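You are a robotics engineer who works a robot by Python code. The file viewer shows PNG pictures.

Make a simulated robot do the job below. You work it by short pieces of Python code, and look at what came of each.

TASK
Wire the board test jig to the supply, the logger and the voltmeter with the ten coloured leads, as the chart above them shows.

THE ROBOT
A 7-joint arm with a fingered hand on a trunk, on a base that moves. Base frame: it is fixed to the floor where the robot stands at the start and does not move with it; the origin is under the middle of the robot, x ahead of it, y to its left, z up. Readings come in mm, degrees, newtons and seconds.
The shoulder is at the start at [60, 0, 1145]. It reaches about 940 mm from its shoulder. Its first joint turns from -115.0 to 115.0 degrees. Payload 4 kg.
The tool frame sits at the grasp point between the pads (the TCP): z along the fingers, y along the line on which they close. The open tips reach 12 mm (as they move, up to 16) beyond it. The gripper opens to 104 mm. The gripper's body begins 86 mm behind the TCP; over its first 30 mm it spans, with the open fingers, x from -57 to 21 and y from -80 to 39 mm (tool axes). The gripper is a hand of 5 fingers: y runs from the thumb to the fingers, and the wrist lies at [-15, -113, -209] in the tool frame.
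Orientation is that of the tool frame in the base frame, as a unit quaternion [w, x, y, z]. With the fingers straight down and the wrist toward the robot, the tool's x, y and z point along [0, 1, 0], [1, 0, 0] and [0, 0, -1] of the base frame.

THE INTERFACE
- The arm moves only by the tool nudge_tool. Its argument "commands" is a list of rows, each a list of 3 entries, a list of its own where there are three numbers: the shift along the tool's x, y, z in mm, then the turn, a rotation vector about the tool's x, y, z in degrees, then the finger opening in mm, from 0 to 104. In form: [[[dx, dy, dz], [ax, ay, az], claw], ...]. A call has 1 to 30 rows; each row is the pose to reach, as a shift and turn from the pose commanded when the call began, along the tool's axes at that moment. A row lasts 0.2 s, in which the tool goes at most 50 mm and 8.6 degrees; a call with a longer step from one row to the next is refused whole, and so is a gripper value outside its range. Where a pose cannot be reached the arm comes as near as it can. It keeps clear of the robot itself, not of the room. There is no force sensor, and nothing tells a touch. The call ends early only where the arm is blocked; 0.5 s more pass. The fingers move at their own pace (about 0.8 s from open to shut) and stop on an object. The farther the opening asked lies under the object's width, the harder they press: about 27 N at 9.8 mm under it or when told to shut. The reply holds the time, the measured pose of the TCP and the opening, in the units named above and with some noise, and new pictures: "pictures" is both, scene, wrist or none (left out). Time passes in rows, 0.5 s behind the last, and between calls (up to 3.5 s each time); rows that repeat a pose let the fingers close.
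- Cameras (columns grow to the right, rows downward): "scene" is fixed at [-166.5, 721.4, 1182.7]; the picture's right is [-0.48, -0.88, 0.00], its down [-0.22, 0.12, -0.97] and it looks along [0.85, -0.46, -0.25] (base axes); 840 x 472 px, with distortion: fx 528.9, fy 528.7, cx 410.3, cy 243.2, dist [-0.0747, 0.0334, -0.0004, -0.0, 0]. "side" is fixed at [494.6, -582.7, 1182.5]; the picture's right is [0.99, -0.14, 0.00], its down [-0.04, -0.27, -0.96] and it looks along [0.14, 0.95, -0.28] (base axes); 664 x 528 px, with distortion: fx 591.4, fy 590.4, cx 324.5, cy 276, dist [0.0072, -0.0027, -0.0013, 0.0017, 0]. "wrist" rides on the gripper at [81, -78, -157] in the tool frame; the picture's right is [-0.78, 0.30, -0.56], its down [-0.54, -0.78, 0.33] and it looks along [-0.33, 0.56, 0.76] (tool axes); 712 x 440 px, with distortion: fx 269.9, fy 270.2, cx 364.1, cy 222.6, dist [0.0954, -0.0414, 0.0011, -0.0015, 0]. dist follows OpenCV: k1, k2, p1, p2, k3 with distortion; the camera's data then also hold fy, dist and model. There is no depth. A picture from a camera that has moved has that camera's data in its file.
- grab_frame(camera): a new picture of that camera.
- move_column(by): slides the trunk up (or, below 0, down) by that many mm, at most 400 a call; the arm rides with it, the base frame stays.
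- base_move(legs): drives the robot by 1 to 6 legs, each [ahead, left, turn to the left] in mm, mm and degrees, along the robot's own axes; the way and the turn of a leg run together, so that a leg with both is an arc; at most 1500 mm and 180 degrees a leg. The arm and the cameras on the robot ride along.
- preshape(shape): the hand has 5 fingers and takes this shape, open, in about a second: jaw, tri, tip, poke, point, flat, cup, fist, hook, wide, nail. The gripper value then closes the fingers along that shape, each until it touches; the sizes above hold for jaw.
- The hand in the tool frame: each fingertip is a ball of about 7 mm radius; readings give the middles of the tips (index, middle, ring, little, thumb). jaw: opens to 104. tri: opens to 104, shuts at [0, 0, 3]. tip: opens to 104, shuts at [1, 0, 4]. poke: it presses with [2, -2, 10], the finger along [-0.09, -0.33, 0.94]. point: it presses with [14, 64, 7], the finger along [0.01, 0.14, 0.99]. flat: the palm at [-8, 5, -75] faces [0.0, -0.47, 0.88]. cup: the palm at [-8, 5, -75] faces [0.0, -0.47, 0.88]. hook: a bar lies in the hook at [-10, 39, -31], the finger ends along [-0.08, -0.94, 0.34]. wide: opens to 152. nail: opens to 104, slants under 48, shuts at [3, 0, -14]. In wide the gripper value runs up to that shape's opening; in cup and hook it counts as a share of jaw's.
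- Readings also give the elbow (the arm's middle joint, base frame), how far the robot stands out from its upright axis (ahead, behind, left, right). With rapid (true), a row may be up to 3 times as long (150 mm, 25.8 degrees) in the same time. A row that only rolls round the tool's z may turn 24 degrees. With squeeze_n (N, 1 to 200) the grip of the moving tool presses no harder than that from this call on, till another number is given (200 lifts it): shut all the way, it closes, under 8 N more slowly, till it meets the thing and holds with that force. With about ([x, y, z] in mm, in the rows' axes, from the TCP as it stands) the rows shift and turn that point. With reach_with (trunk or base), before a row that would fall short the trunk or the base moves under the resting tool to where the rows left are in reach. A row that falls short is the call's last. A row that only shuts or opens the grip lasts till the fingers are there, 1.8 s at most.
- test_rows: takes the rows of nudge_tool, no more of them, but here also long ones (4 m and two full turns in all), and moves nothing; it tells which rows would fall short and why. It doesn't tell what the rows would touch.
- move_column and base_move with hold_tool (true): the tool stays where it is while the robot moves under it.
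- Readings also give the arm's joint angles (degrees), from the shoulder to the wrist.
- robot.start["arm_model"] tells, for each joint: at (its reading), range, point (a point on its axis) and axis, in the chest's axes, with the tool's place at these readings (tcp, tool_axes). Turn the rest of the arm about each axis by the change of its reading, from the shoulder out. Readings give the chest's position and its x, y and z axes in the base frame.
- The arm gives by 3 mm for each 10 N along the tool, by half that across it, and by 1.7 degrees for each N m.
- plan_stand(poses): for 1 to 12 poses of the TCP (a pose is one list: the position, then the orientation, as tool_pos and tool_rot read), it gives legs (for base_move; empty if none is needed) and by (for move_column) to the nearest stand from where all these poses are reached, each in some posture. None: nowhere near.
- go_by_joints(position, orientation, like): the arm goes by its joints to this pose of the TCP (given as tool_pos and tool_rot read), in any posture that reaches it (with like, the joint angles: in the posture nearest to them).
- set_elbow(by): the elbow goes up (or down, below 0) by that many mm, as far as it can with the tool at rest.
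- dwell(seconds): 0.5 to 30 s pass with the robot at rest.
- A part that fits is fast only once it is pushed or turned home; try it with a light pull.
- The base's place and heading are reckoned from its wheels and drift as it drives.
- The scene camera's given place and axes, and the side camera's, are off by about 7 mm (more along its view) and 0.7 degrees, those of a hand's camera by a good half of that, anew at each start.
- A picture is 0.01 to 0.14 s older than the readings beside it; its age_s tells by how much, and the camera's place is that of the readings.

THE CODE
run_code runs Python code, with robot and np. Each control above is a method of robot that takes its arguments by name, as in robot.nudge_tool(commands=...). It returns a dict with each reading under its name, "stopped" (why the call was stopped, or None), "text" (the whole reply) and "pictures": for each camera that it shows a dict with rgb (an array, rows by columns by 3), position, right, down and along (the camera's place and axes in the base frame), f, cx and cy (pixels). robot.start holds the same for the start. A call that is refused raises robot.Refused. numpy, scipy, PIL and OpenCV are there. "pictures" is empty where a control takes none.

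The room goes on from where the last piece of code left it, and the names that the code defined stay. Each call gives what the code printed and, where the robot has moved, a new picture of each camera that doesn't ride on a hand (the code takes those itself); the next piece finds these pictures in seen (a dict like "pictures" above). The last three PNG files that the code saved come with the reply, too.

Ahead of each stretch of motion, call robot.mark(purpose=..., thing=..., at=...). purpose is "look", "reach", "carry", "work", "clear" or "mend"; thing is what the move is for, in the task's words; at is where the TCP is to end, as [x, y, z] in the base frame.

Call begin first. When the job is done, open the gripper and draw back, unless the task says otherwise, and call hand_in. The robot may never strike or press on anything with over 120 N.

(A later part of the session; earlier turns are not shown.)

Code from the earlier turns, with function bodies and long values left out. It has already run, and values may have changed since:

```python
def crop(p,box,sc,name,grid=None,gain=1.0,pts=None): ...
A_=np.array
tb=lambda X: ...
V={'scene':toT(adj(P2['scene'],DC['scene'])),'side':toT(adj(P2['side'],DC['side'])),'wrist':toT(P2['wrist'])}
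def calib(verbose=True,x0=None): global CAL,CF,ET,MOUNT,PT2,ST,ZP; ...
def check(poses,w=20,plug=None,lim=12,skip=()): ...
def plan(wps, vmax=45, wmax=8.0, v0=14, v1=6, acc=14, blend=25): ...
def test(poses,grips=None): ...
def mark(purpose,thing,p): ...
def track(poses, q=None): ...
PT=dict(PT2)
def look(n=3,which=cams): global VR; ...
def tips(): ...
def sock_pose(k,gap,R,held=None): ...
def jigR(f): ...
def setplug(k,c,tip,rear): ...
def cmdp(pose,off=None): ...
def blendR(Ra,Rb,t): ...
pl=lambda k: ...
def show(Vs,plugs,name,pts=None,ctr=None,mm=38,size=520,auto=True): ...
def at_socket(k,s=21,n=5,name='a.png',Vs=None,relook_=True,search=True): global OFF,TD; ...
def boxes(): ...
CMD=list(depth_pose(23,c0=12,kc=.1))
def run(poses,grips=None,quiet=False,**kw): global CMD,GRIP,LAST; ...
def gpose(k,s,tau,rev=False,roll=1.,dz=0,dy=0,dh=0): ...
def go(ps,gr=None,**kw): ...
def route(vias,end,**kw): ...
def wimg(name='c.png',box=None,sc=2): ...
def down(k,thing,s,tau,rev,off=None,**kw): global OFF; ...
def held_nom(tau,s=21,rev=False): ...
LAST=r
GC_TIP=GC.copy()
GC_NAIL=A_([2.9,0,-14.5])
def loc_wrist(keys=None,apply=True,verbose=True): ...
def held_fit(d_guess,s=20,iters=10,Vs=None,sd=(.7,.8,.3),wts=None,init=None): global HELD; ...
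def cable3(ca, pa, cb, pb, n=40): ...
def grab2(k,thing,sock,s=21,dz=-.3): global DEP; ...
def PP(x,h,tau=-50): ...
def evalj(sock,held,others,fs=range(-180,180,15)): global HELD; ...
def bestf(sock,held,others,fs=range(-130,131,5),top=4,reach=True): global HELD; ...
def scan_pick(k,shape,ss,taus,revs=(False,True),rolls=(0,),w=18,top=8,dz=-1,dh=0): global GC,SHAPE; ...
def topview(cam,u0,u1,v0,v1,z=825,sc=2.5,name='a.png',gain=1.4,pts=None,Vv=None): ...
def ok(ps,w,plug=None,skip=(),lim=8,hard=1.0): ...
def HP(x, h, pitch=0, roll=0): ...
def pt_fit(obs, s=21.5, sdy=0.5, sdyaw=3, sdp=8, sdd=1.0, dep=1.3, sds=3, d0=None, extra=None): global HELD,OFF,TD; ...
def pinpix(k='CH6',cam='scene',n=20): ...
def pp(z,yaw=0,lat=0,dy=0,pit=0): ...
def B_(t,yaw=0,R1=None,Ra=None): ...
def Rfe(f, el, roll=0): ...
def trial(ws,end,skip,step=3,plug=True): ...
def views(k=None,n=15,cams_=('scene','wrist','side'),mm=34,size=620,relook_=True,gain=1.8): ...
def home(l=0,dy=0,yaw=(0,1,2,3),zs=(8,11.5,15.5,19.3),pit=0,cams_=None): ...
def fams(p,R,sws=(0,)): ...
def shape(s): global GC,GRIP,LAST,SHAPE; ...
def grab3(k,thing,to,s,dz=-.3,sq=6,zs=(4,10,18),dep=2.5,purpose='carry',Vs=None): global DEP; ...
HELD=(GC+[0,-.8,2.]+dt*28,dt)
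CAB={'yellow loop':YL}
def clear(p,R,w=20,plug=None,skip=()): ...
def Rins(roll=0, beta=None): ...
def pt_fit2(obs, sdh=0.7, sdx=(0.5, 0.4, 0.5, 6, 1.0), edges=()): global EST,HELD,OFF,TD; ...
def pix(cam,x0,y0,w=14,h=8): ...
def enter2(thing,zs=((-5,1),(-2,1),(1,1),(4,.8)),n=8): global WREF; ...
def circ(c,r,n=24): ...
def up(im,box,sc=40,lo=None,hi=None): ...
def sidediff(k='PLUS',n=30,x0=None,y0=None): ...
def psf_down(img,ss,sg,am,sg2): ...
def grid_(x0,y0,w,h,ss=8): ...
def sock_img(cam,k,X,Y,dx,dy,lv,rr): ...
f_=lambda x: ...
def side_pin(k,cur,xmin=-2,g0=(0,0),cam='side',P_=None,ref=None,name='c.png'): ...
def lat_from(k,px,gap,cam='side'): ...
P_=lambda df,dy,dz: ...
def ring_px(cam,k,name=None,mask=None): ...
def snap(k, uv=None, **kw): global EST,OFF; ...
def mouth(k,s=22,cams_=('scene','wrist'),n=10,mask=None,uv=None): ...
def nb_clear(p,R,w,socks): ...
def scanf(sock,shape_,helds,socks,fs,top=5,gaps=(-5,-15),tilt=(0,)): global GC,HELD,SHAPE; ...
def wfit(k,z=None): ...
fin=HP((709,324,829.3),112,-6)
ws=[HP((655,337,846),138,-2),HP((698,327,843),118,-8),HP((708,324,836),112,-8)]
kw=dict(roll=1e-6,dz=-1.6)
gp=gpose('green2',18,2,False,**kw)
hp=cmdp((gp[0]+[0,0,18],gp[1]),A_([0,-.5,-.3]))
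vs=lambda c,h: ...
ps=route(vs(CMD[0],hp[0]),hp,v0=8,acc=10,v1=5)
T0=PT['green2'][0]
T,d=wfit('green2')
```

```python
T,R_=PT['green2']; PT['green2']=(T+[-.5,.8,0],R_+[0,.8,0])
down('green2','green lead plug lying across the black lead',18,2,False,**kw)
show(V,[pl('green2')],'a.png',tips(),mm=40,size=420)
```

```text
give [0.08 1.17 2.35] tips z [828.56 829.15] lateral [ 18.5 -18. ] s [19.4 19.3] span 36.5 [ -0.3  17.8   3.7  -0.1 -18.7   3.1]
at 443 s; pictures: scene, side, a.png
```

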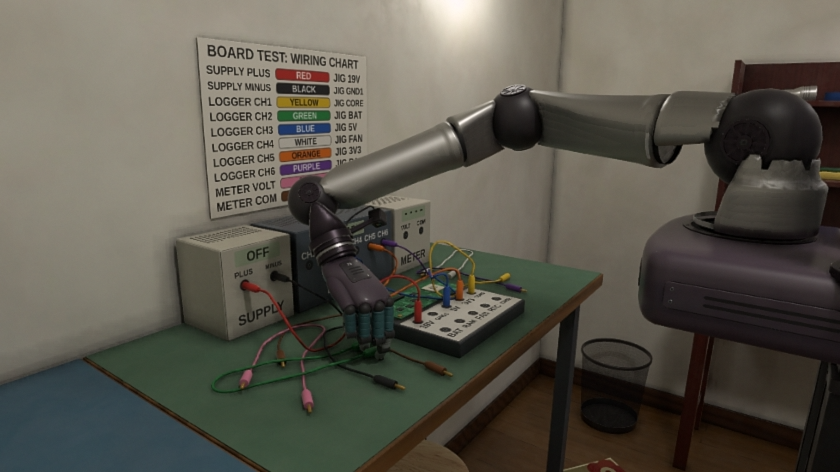

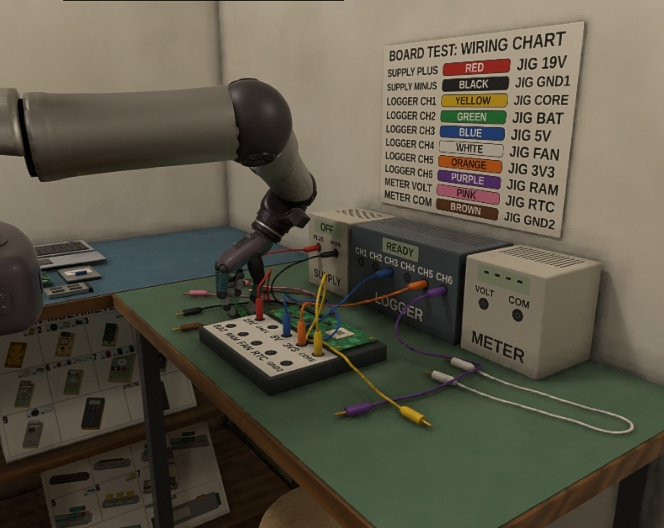

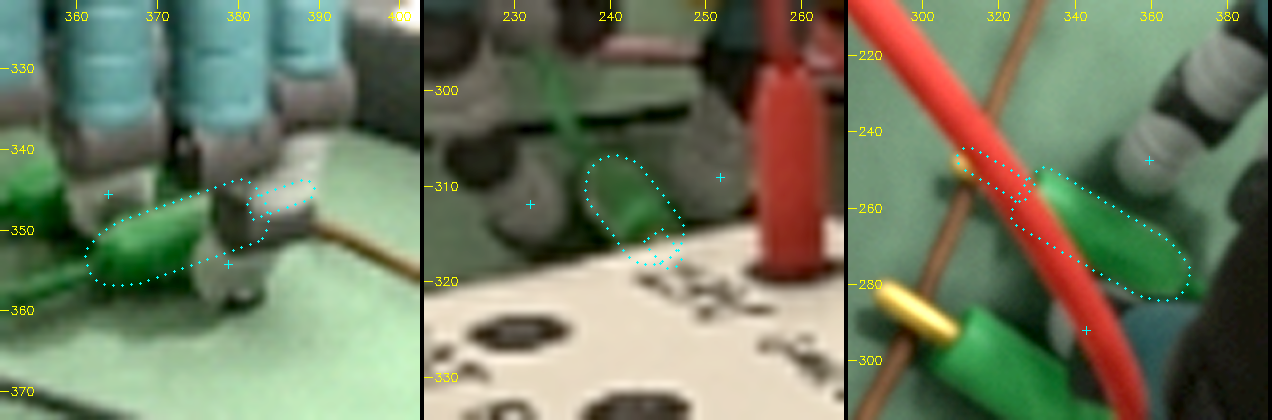

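```python
run([(CMD[0]+[0,0,-.2],CMD[1])],0,squeeze_n=6,quiet=True); mark('carry','green lead plug, off the black lead',A_([535,290,828.]))
r=run([(CMD[0]+[-a,0,z],CMD[1]) for a,z in ((0,4),(1,10),(5,18),(12,26))],0,quiet=True); look(1); look(4); loc_wrist(verbose=False); ft=tips(); print('span',np.linalg.norm(ft[0]-ft[1]),r['grip_width'])
DEP=2.0; T,d=held_fit(pl('green2')[1],s=19,sd=(1,2.5,.3),iters=12); show(V,[(T,d)],'a.png',tips(),mm=38,size=460)
fin=HP((536,290,828.6),185,0)
ws=[HP((588,185,868),235,0),HP((556,245,868),205,0),HP((538,287,845),187,0)]
ps=trial(ws,fin,('green2',),step=2)
```

```text
span 21.496976531596278 0.2
dir [-0.28 -0.95 -0.13] pitch 9.2 yaw 2.9 step 0.14 [0.22 0.16 0.48 0.17 0.53] s [18.12 19.91] past axis [4.24 2.5 ] y [ 10.2 -11.2]
13 {('table', 'thumb'): (1.4, 12), ('table', 'index'): (1.8, 12), ('table', 'plug'): (4.1, 12), ('table', 'pin'): (8.4, 12)} reach ok
[[  13.   80.   60.   70.  -37.   87. -121.]
 [  13.   79.   61.   73.  -35.   84. -111.]
 [  15.   78.   61.   78.  -32.   76.  -96.]
 [  17.   77.   62.   85.  -30.   62.  -82.]
 [  15.   72.   57.   92.  -24.   45.  -72.]
 [  13.   71.   53.   96.  -22.   33.  -64.]
 [  12.   73.   52.   96.  -24.   30.  -62.]]
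max step [2. 2. 3. 4. 3. 9. 8.]
at 445 s; pictures: scene, side, a.png
```

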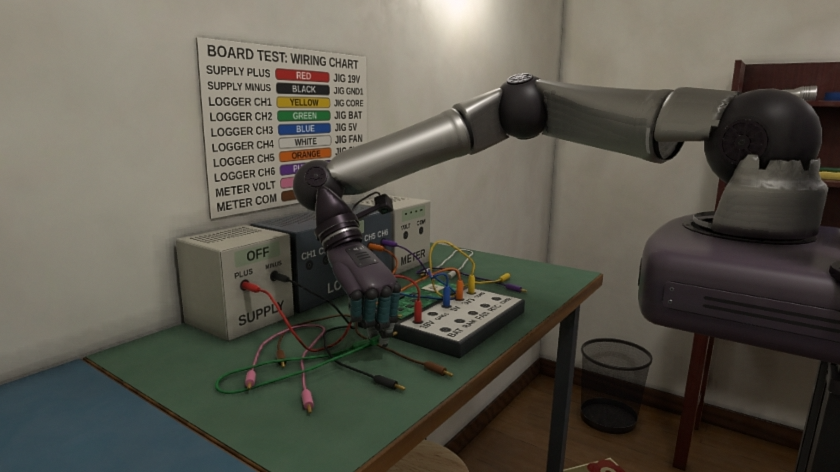

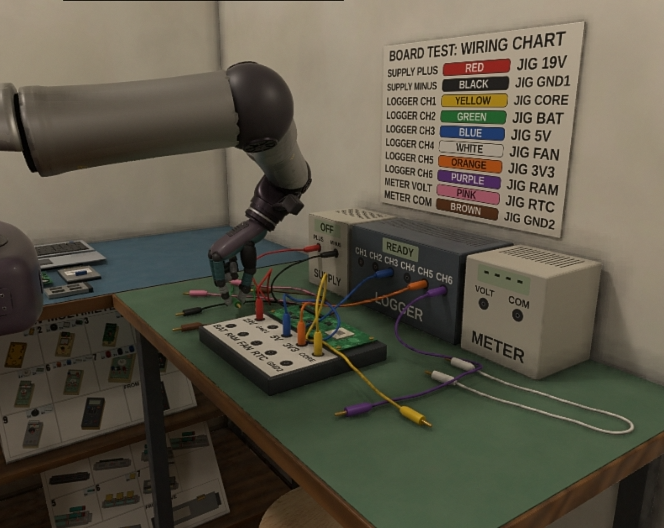

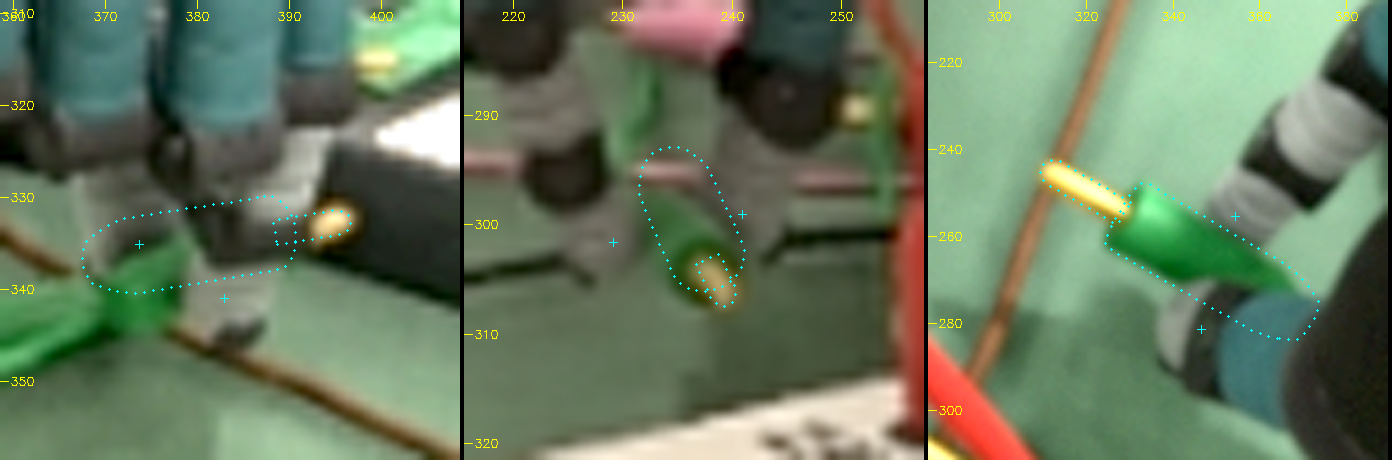

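```python
HELD=held_nom(2,19)
fin=HP((536,290,830),185,0)
ws=[HP((588,185,860),235,0),HP((558,240,860),207,0),HP((538,286,844),187,0)]
ps=plan([CMD]+ws+[fin],v0=8,v1=4,acc=7,vmax=24,wmax=6.5)
if ok(ps,10,None,('green2',)): go(ps,0)
look(1); look(3); print(np.linalg.norm(np.diff(tips(),axis=0)),tips()); topview('scene',470,840,60,440,z=824,sc=2.6,name='b.png'); wimg('c.png',(200,140,480,400),3)
```

```text
15 {('table', 'thumb'): (2.8, 14), ('table', 'index'): (3.1, 14)} reach ok
at [536.42 291.6  833.2 ] err [0.36 1.09 0.2 ] grip 0.0 q [ 14.  71.  54. 103. -41.  20. -47.]
22.427215609611466 [[535.31 303.46 827.35]
 [536.01 281.14 829.4 ]]
at 448 s; pictures: scene, side, b.png, c.png
```

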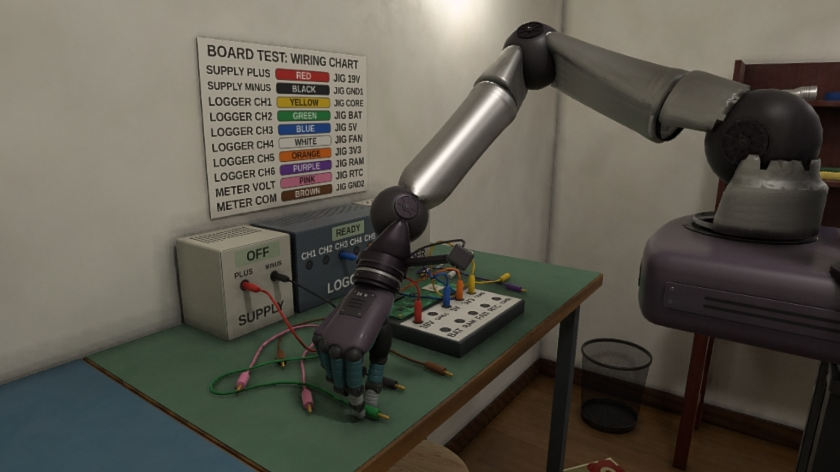

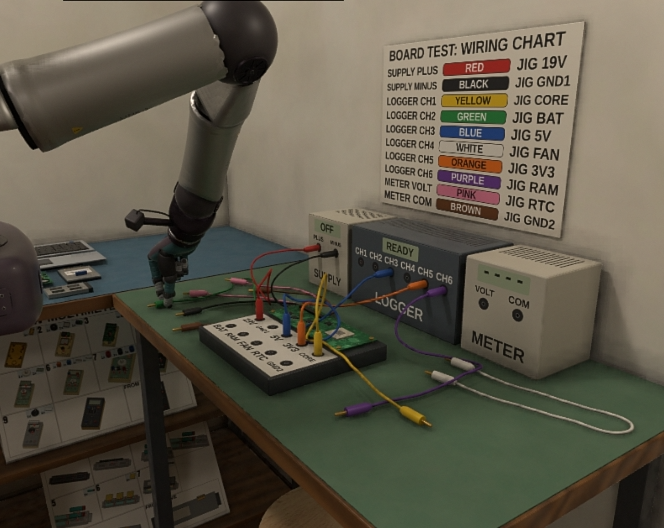

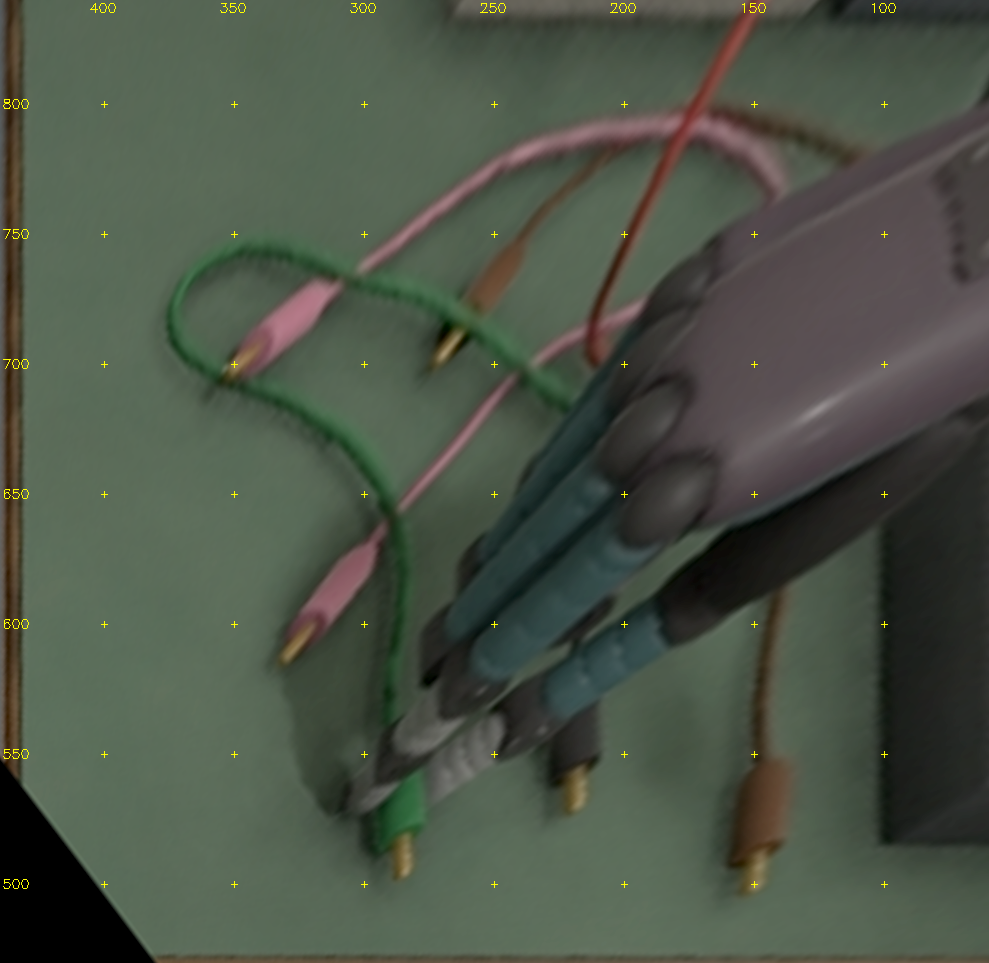

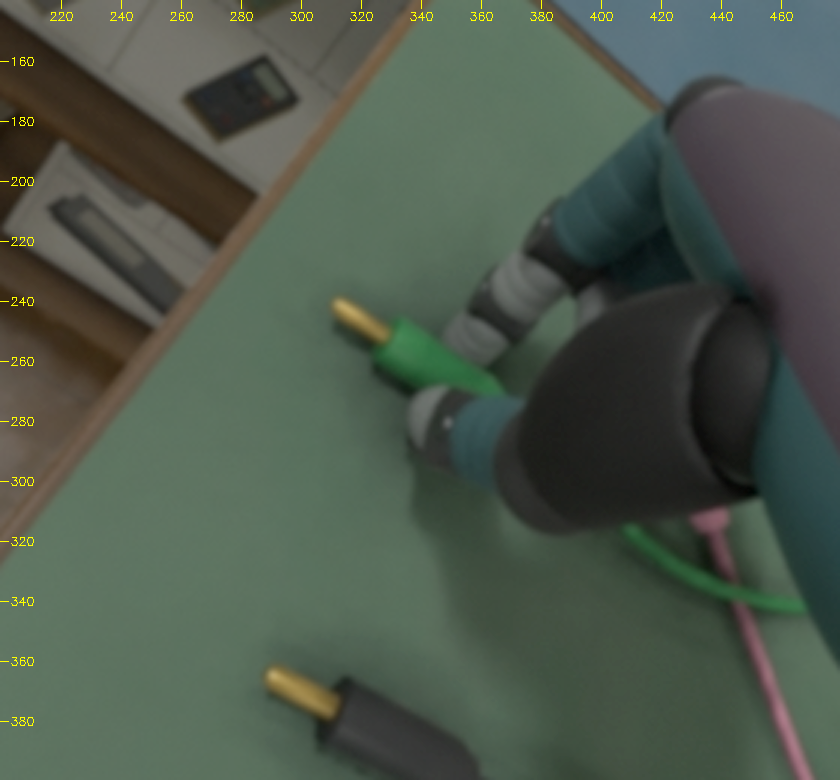

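```python
PT['green2']=(A_([502,289,ZP]),A_([552,292,ZP])); setplug('pink1','scene',(237,391),(249,371)) 
kw=dict(roll=1e-6,dz=-1.1)
SHAPE,GC='nail',GC_NAIL; gp=gpose('black2',25,20,False,**kw); print(check([gp],18,None,12,('black2',))); SHAPE,GC='tip',GC_TIP
hi=(gp[0]+[0,6,62],gp[1])
ps=route([(CMD[0]+[0,0,24],0)],hi,v0=8,acc=10,v1=10)
if ok(ps[1:],21,skip=('green2',)):
    mark('clear','green lead plug',ps[1][0]); run([CMD],21,quiet=True); mark('reach','black lead plug',gp[0]); go(ps,21); shape('nail')
    hp=cmdp((gp[0]+[0,0,18],gp[1]),A_([0,.3,0])); ps=plan([CMD,hp],v0=8,acc=2,v1=6,vmax=10); print(len(ps)); go(ps,18)
    look(1); look(3); loc_wrist(); print('est-cmd',EST[0]-CMD[0]); T0=PT['black2'][0]; T,d=wfit('black2'); print('moved',T-T0); show(V,[(T,d)],'a.png',tips(),mm=40,size=420)
topview('scene',470,840,60,440,z=824,sc=2.6,name='b.png')
```

```text
pink1 [692.5  355.52 826.61] len 53.5 head 125.9
{('table', 'index'): (-0.1, 0), ('table', 'thumb'): (0.7, 0), ('table', 'ring'): (6.2, 0), ('table', 'mid'): (7.6, 0), ('table', 'lit'): (10.1, 0)}
6 {} reach ok
at [563.25 231.36 874.8 ] err [-0.84  1.95  0.  ] grip 19.0 q [ 24.  77.  63.  91. -29.  50. -55.]
[[-1.1, 58.0, 2.1], [-9.4, -2.9, -46.6], [-25.7, -7.9, -55.4], [-36.3, -8.1, -62.0], [0.2, -58.5, 2.4]] 97.3
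6
at [563.66 221.26 831.5 ] err [-0.43 -1.85  0.7 ] grip 20.2 q [ 24.  82.  61.  90. -32.  48. -57.]
loc: none
est-cmd [-0.3  -1.38  0.21]
black2 [527.85 222.89 826.61] head -179.0
moved [ 1.43  2.11 -0.  ]
at 455 s; pictures: scene, side, a.png, b.png
```

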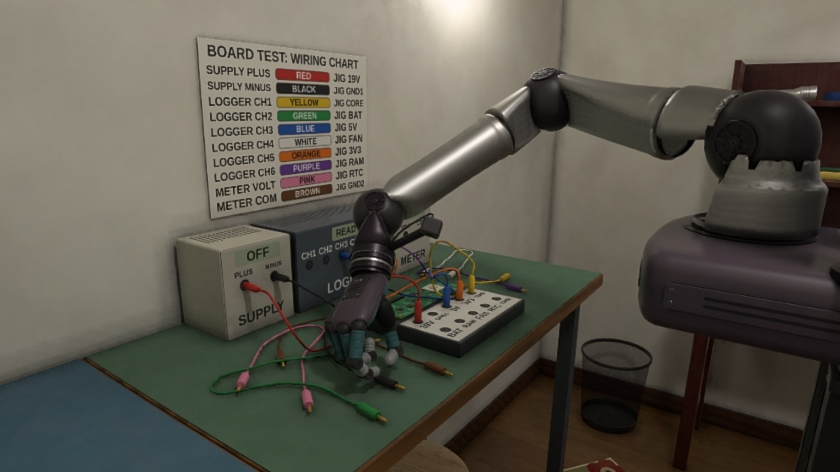

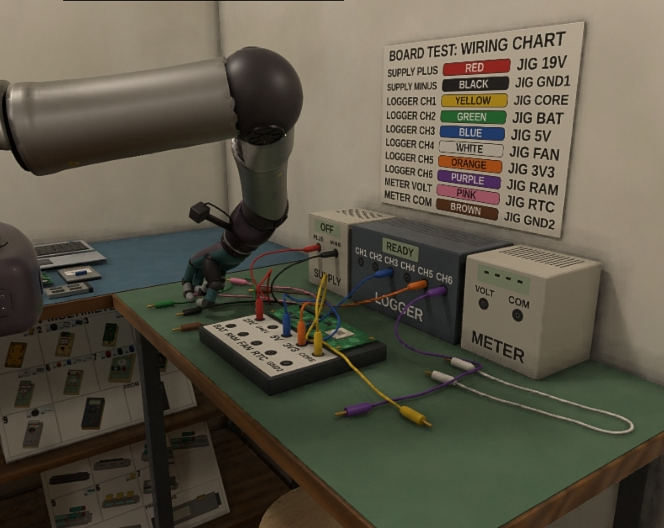

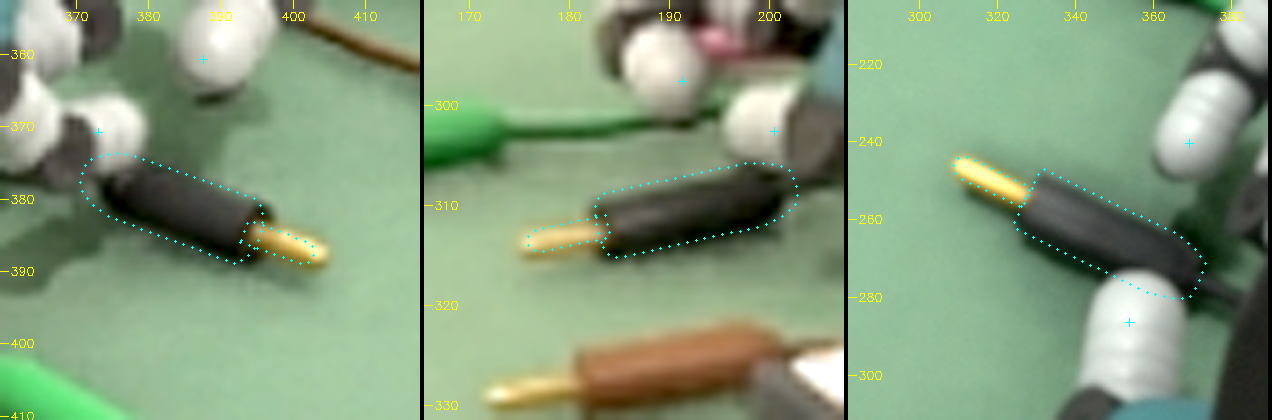

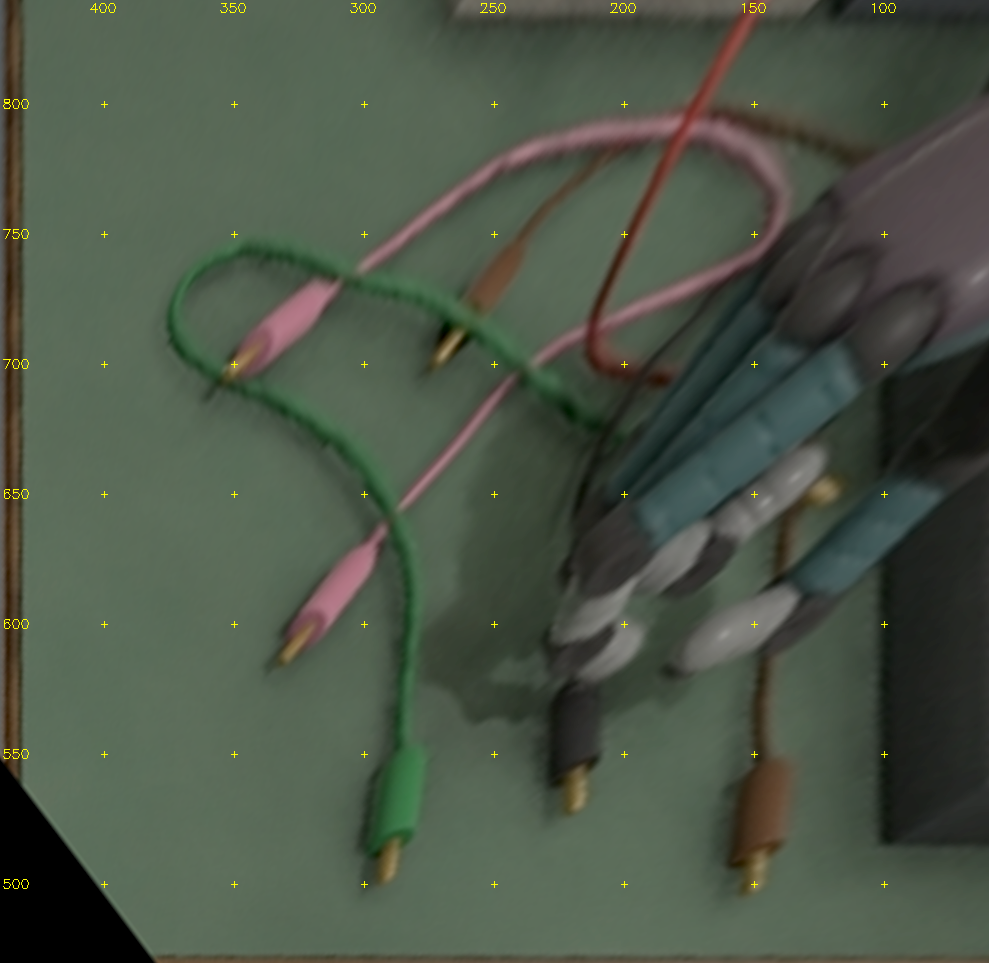

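```python
down('black2','black lead plug',23.5,20,False,**kw)
T0=PT['black2'][0]; wfit('black2'); ft=tips(); T,d=pl('black2'); print('s',(T-ft)@d-15); show(V,[pl('black2')],'a.png',tips(),mm=40,size=420)
```

```text
loc: none
  give [0.25 0.22 0.12] tips z [827.64 828.14] lateral [ 16.32 -16.98] s [23.43 24.76] span 33.3 [  3.2  16.1 -14.5   2.2 -17.2 -15.4]
black2 [527.46 222.37 826.61] head -178.6
s [23.95 25.03]
at 456 s; pictures: scene, side, a.png
```

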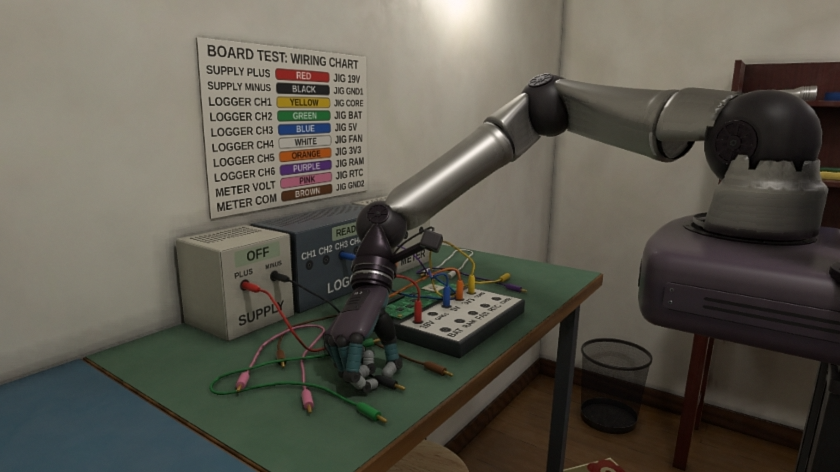

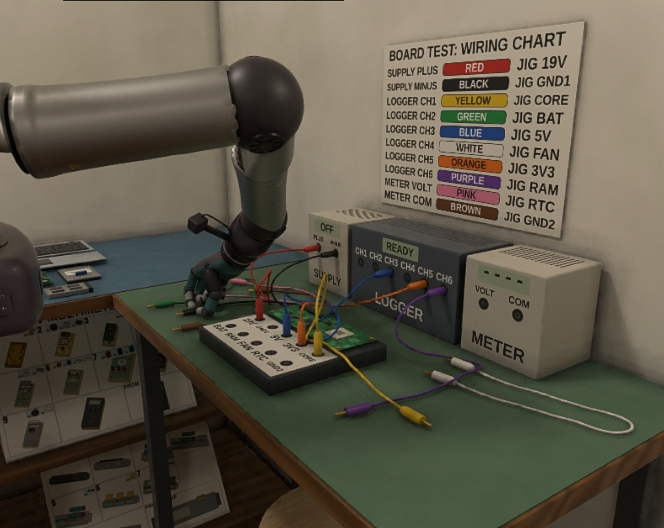

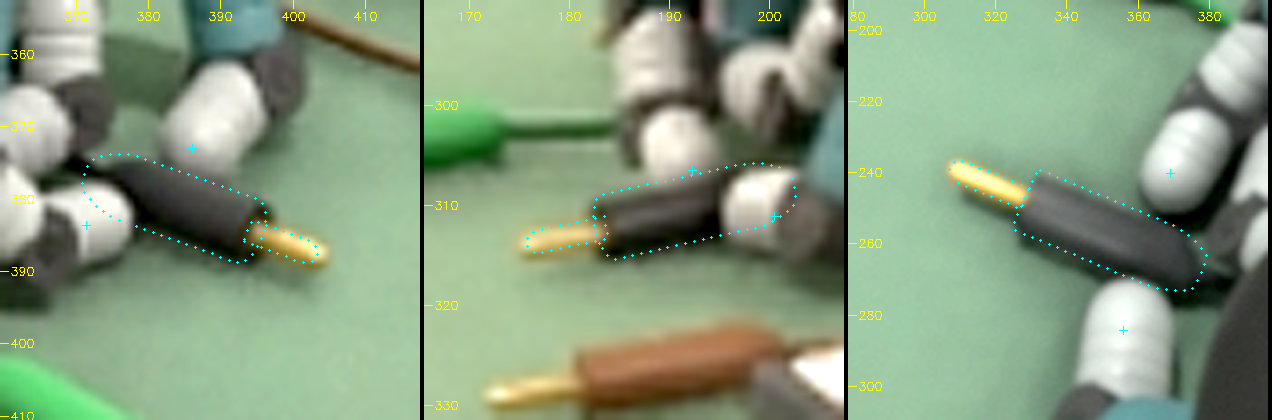

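```python
print(grab2('black2','black lead plug to GND1','GND1',s=24,dz=-.6))
Rj=jigR(-4); end=sock_pose('GND1',16,Rj)
ws=[HP((545,220,930),180,-8),HP((535,185,1060),180,-22),HP((545,110,1135),178,-38),HP((585,40,1090),176,-62),(sock_pose('GND1',110,Rj)[0],blendR(HP((0,0,0),176,-62)[1],Rj,.8)),(sock_pose('GND1',50,Rj)[0],Rj)]
ps=trial(ws,end,('black2',),step=2)
```

```text
loc: none
lifted: span 24.1 grip 8.2
dir [-1.   -0.05 -0.  ] pitch 20.2 yaw -1.8 step 0.00 [0.05 0.1  0.14 0.13 0.15] s [24.68 25.42] past axis [ 0.18 -2.1 ] y [ 12.82 -11.18]
depth 1.1
True
19 {('red', 'index'): (7.1, 18), ('5V', 'thumb'): (10.4, 18), ('19V', 'index'): (13.3, 18)} reach ok
[[  25.   78.   60.   93.  -29.   44.  -55.]
 [  29.   69.   63.  102.  -29.   39.  -51.]
 [  38.   55.   71.  111.  -24.   36.  -52.]
 [  54.   47.   88.  116.  -24.   39.  -52.]
 [  75.   46.  104.  120.  -27.   39.  -58.]
 [  84.   49.   99.  128.  -35.   23.  -69.]
 [  81.   48.   81.  135.  -50.   -5.  -74.]
 [  68.   61.   55.  135.  -49.  -33. -104.]
 [  64.   73.   44.  131.  -56.  -41. -112.]
 [  62.   76.   42.  130.  -58.  -42. -113.]]
max step [11. 10. 15.  5.  8. 17. 15.]
at 459 s; pictures: scene, side, a.png
```

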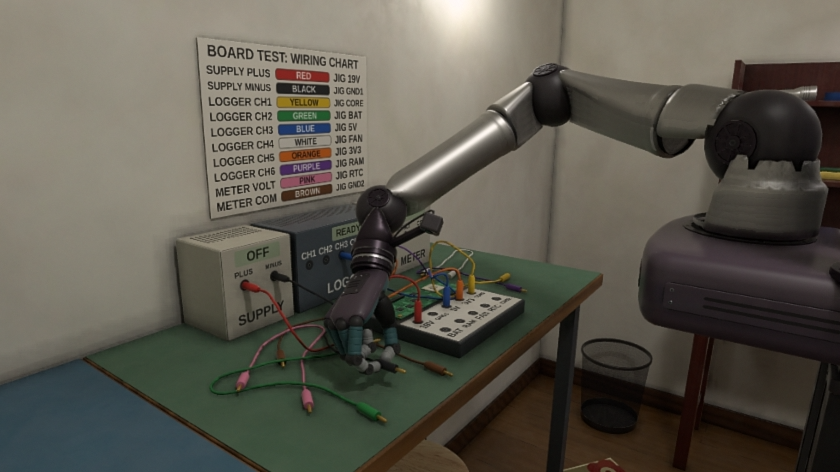

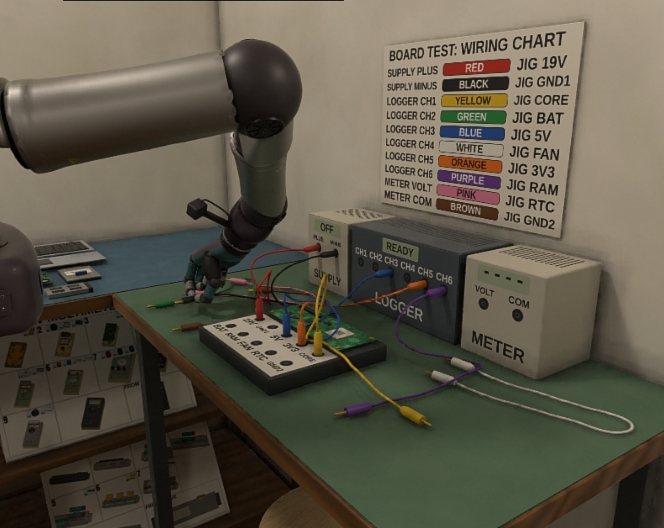

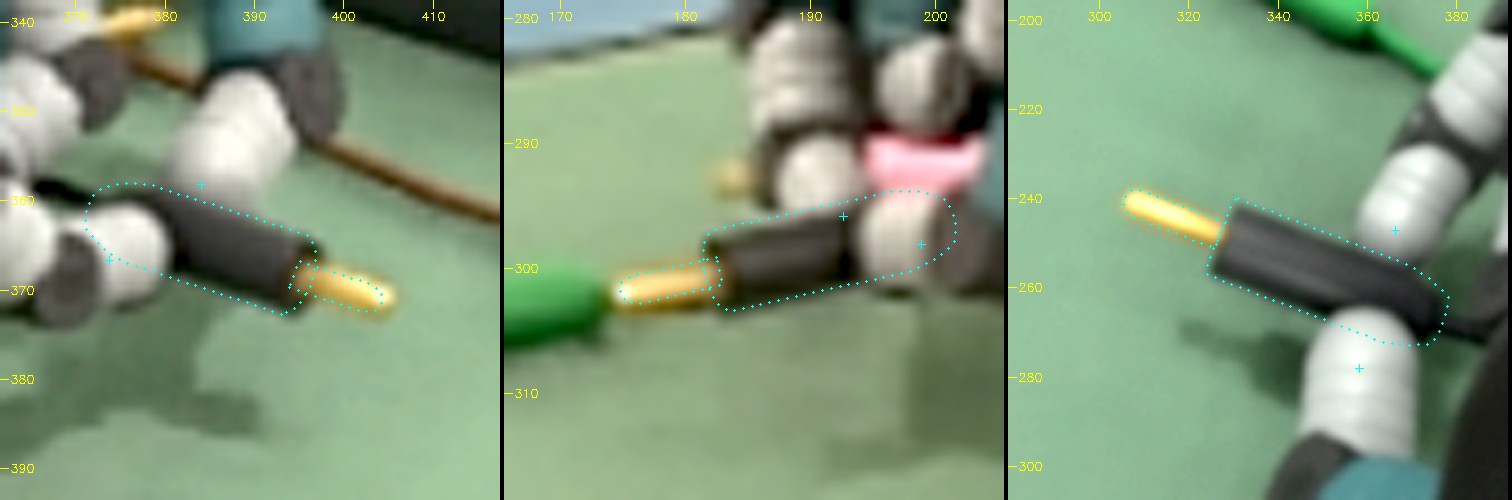

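```python
PT.pop('black2')
ps1=plan([CMD]+ws[:4],v0=12,v1=14,acc=10,vmax=40,wmax=7.5)
if ok(ps1,10,HELD): go(ps1,0)
look(1); look(3); print(np.linalg.norm(np.diff(tips(),axis=0)),tb(LAST['elbow']) if 'elbow' in LAST else LAST.keys())
crop(V['scene'],(230,110,520,400),3.5,'a.png',grid=20,gain=1.5); crop(V['side'],(170,90,410,370),4,'b.png',grid=20,gain=1.6)
```

```text
14 {} reach ok
at [ 596.94   38.19 1082.3 ] err [ 0.14 -1.06  1.19] grip 8.7 q [ 86.  52.  97. 130. -46.  17. -68.]
22.814469093099653 [ 205.42 -283.63 1356.9 ]
at 463 s; pictures: scene, side, a.png, b.png
```

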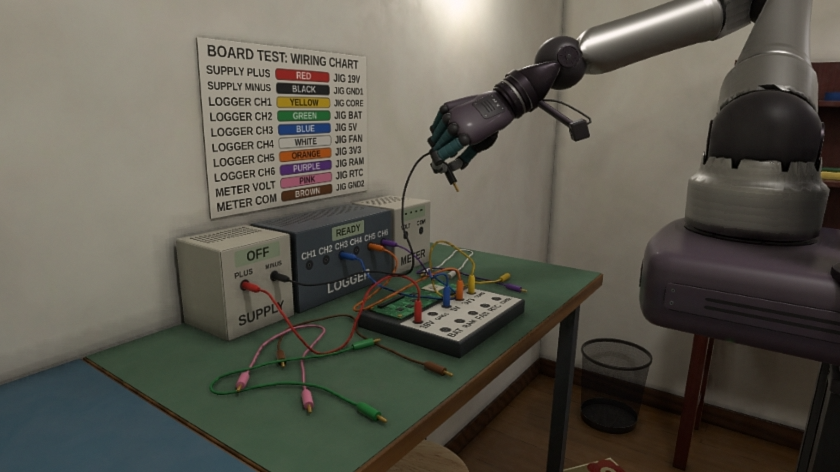

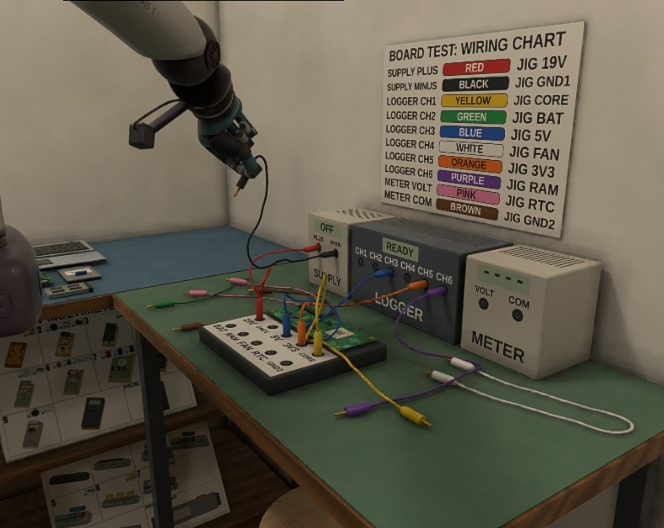

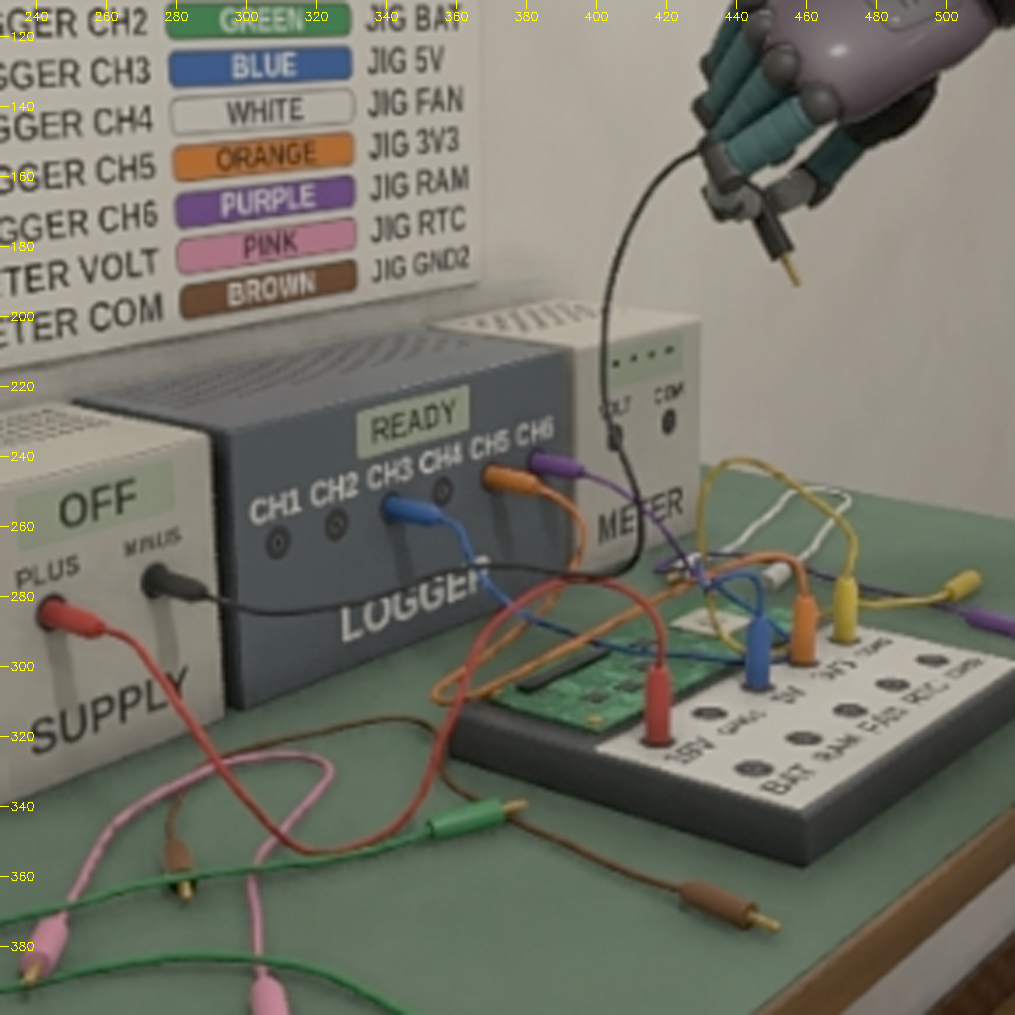

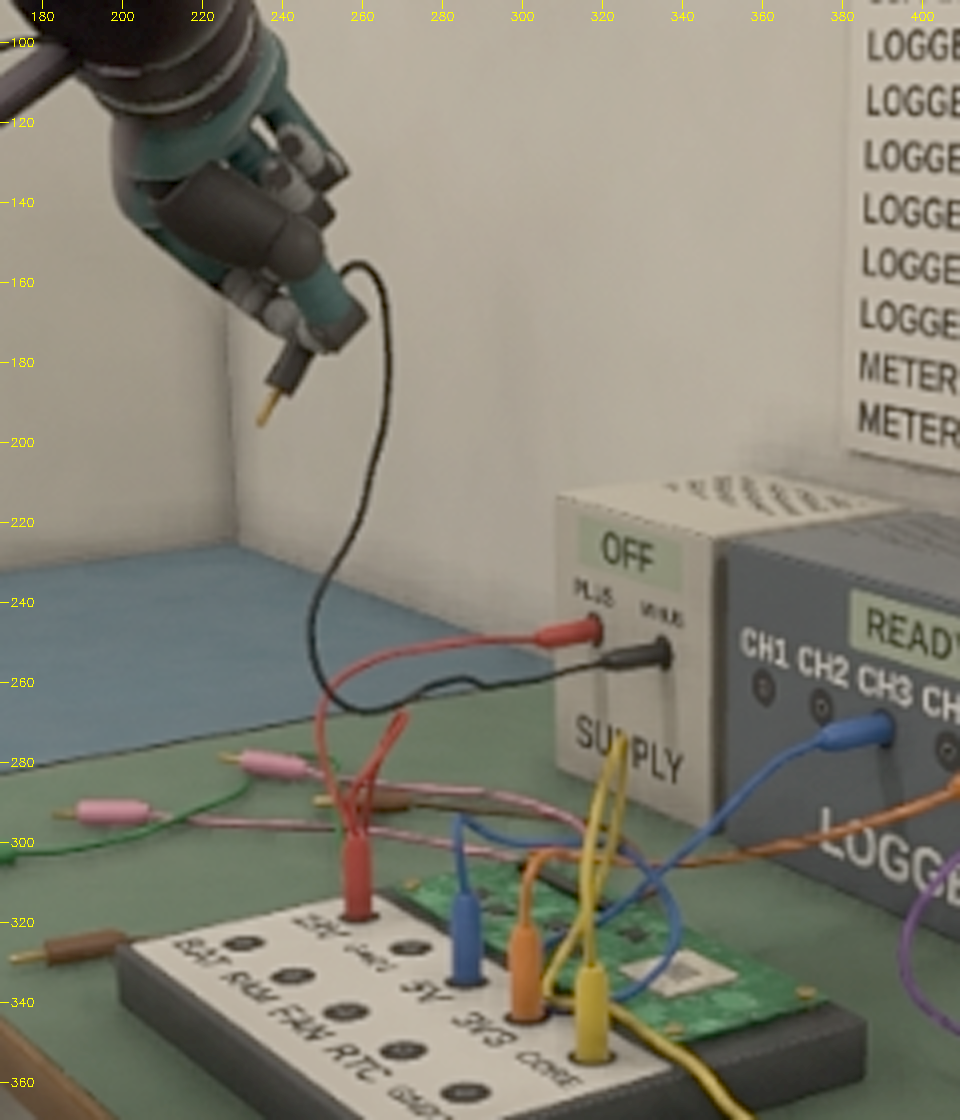

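```python
print(cable3('scene',[(300,284),(330,284),(360,273),(385,273),(402,273),(412,262),(405,235),(402,205),(410,172),(425,155)],'side',[(320,255),(300,260),(290,261),(283,259),(272,264),(260,267.5),(250,260),(247,245),(258,220),(266,195),(266,165),(260,155)]))
print(cable3('scene',[(340,347),(358,320),(367,295),(380,281),(397,275),(413,280),(418,292)],'side',[(262,300),(264,285),(268,274),(271,268),(266,271),(260,284),(258,297)]))
```

```text
[[ 772.6  168.   903.1    0.2]
 [ 666.9  207.5  935.4    0. ]
 [ 688.9  118.1  924.9    0. ]
 [ 655.5   97.3  926.1    0. ]
 [ 631.    85.8  927.9    0. ]
 [ 609.5   89.4  950.3    0. ]
 [ 621.3   91.5  990.9    0.1]
 [ 634.8   81.2 1033.5    0.3]
 [ 632.2   64.8 1082.3    0.1]
 [ 616.4   48.4 1107.8    0.3]]
[[677.7 182.4 830.2   8.5]
 [661.2 156.2 865.5   0.1]
 [664.8 130.2 897.1   0.2]
 [658.  106.7 914.9   0. ]
 [641.9  84.1 922.1   0.1]
 [621.8  69.  913.9   0.1]
 [613.3  67.  895.1   0. ]]
at 463 s; pictures: none, as the robot has not moved
```

```python
CAB['red']=A_([[793,227,905],[744,243,906],[707,254,895],[692,247,864],[690,232,837],[688,205,823],[678,182,830],[661,156,865],[665,130,897],[658,107,915],[642,84,922],[622,69,914],[613,68,895.]])
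R1=CMD[1]; w2=[(A_([665,-25,1075.]),blendR(R1,Rj,.5)),(A_([672,-8,1000.]),blendR(R1,Rj,.9)),(sock_pose('GND1',75,Rj)[0]+[18,-4,0],Rj),(sock_pose('GND1',40,Rj)[0]+[2,0,0],Rj)]
end=sock_pose('GND1',14,Rj)
ps=plan([CMD]+w2+[end],v0=14,v1=4,acc=8,vmax=34); print(track(ps).round()[::3])
if ok(ps,10,HELD): go(ps,0)
look(1); T,d=at_socket('GND1',s=25,n=8,search=False)
crop(V['scene'],(230,200,520,400),4,'b.png',grid=20,gain=1.5); wimg('c.png',(220,140,480,380),4)
```

```text
[[  85.   53.   94.  129.  -44.   15.  -72.]
 [  83.   60.   83.  124.  -16.    5. -121.]
 [  70.   66.   58.  129.  -54.  -27. -104.]
 [  65.   76.   46.  130.  -56.  -39. -115.]]
12 {('red', 'index'): (4.8, 11), ('red', 'mid'): (7.7, 11)} reach ok
at [624.48  26.22 896.9 ] err [-1.61  0.63 -0.54] grip 7.5 q [  63.   77.   42.  130.  -57.  -42. -114.]
loc ['CH2'] -> [ 0.05 -0.22  0.04  0.   -0.   -0.02] max res px 0.0
est-cmd [-1.03  0.01 -1.04]
dir [-0.13 -0.03 -0.99] pitch 12.9 yaw -4.0 step 0.00 [0.3  0.15 0.09 0.18 0.35] s [25.29 25.13] past axis [-1.39 -5.12] y [13.66 -9.74]
tip-socket [-3.98 -1.18 13.12] angle 7.7
at 466 s; pictures: scene, side, a.png, b.png, c.png
```

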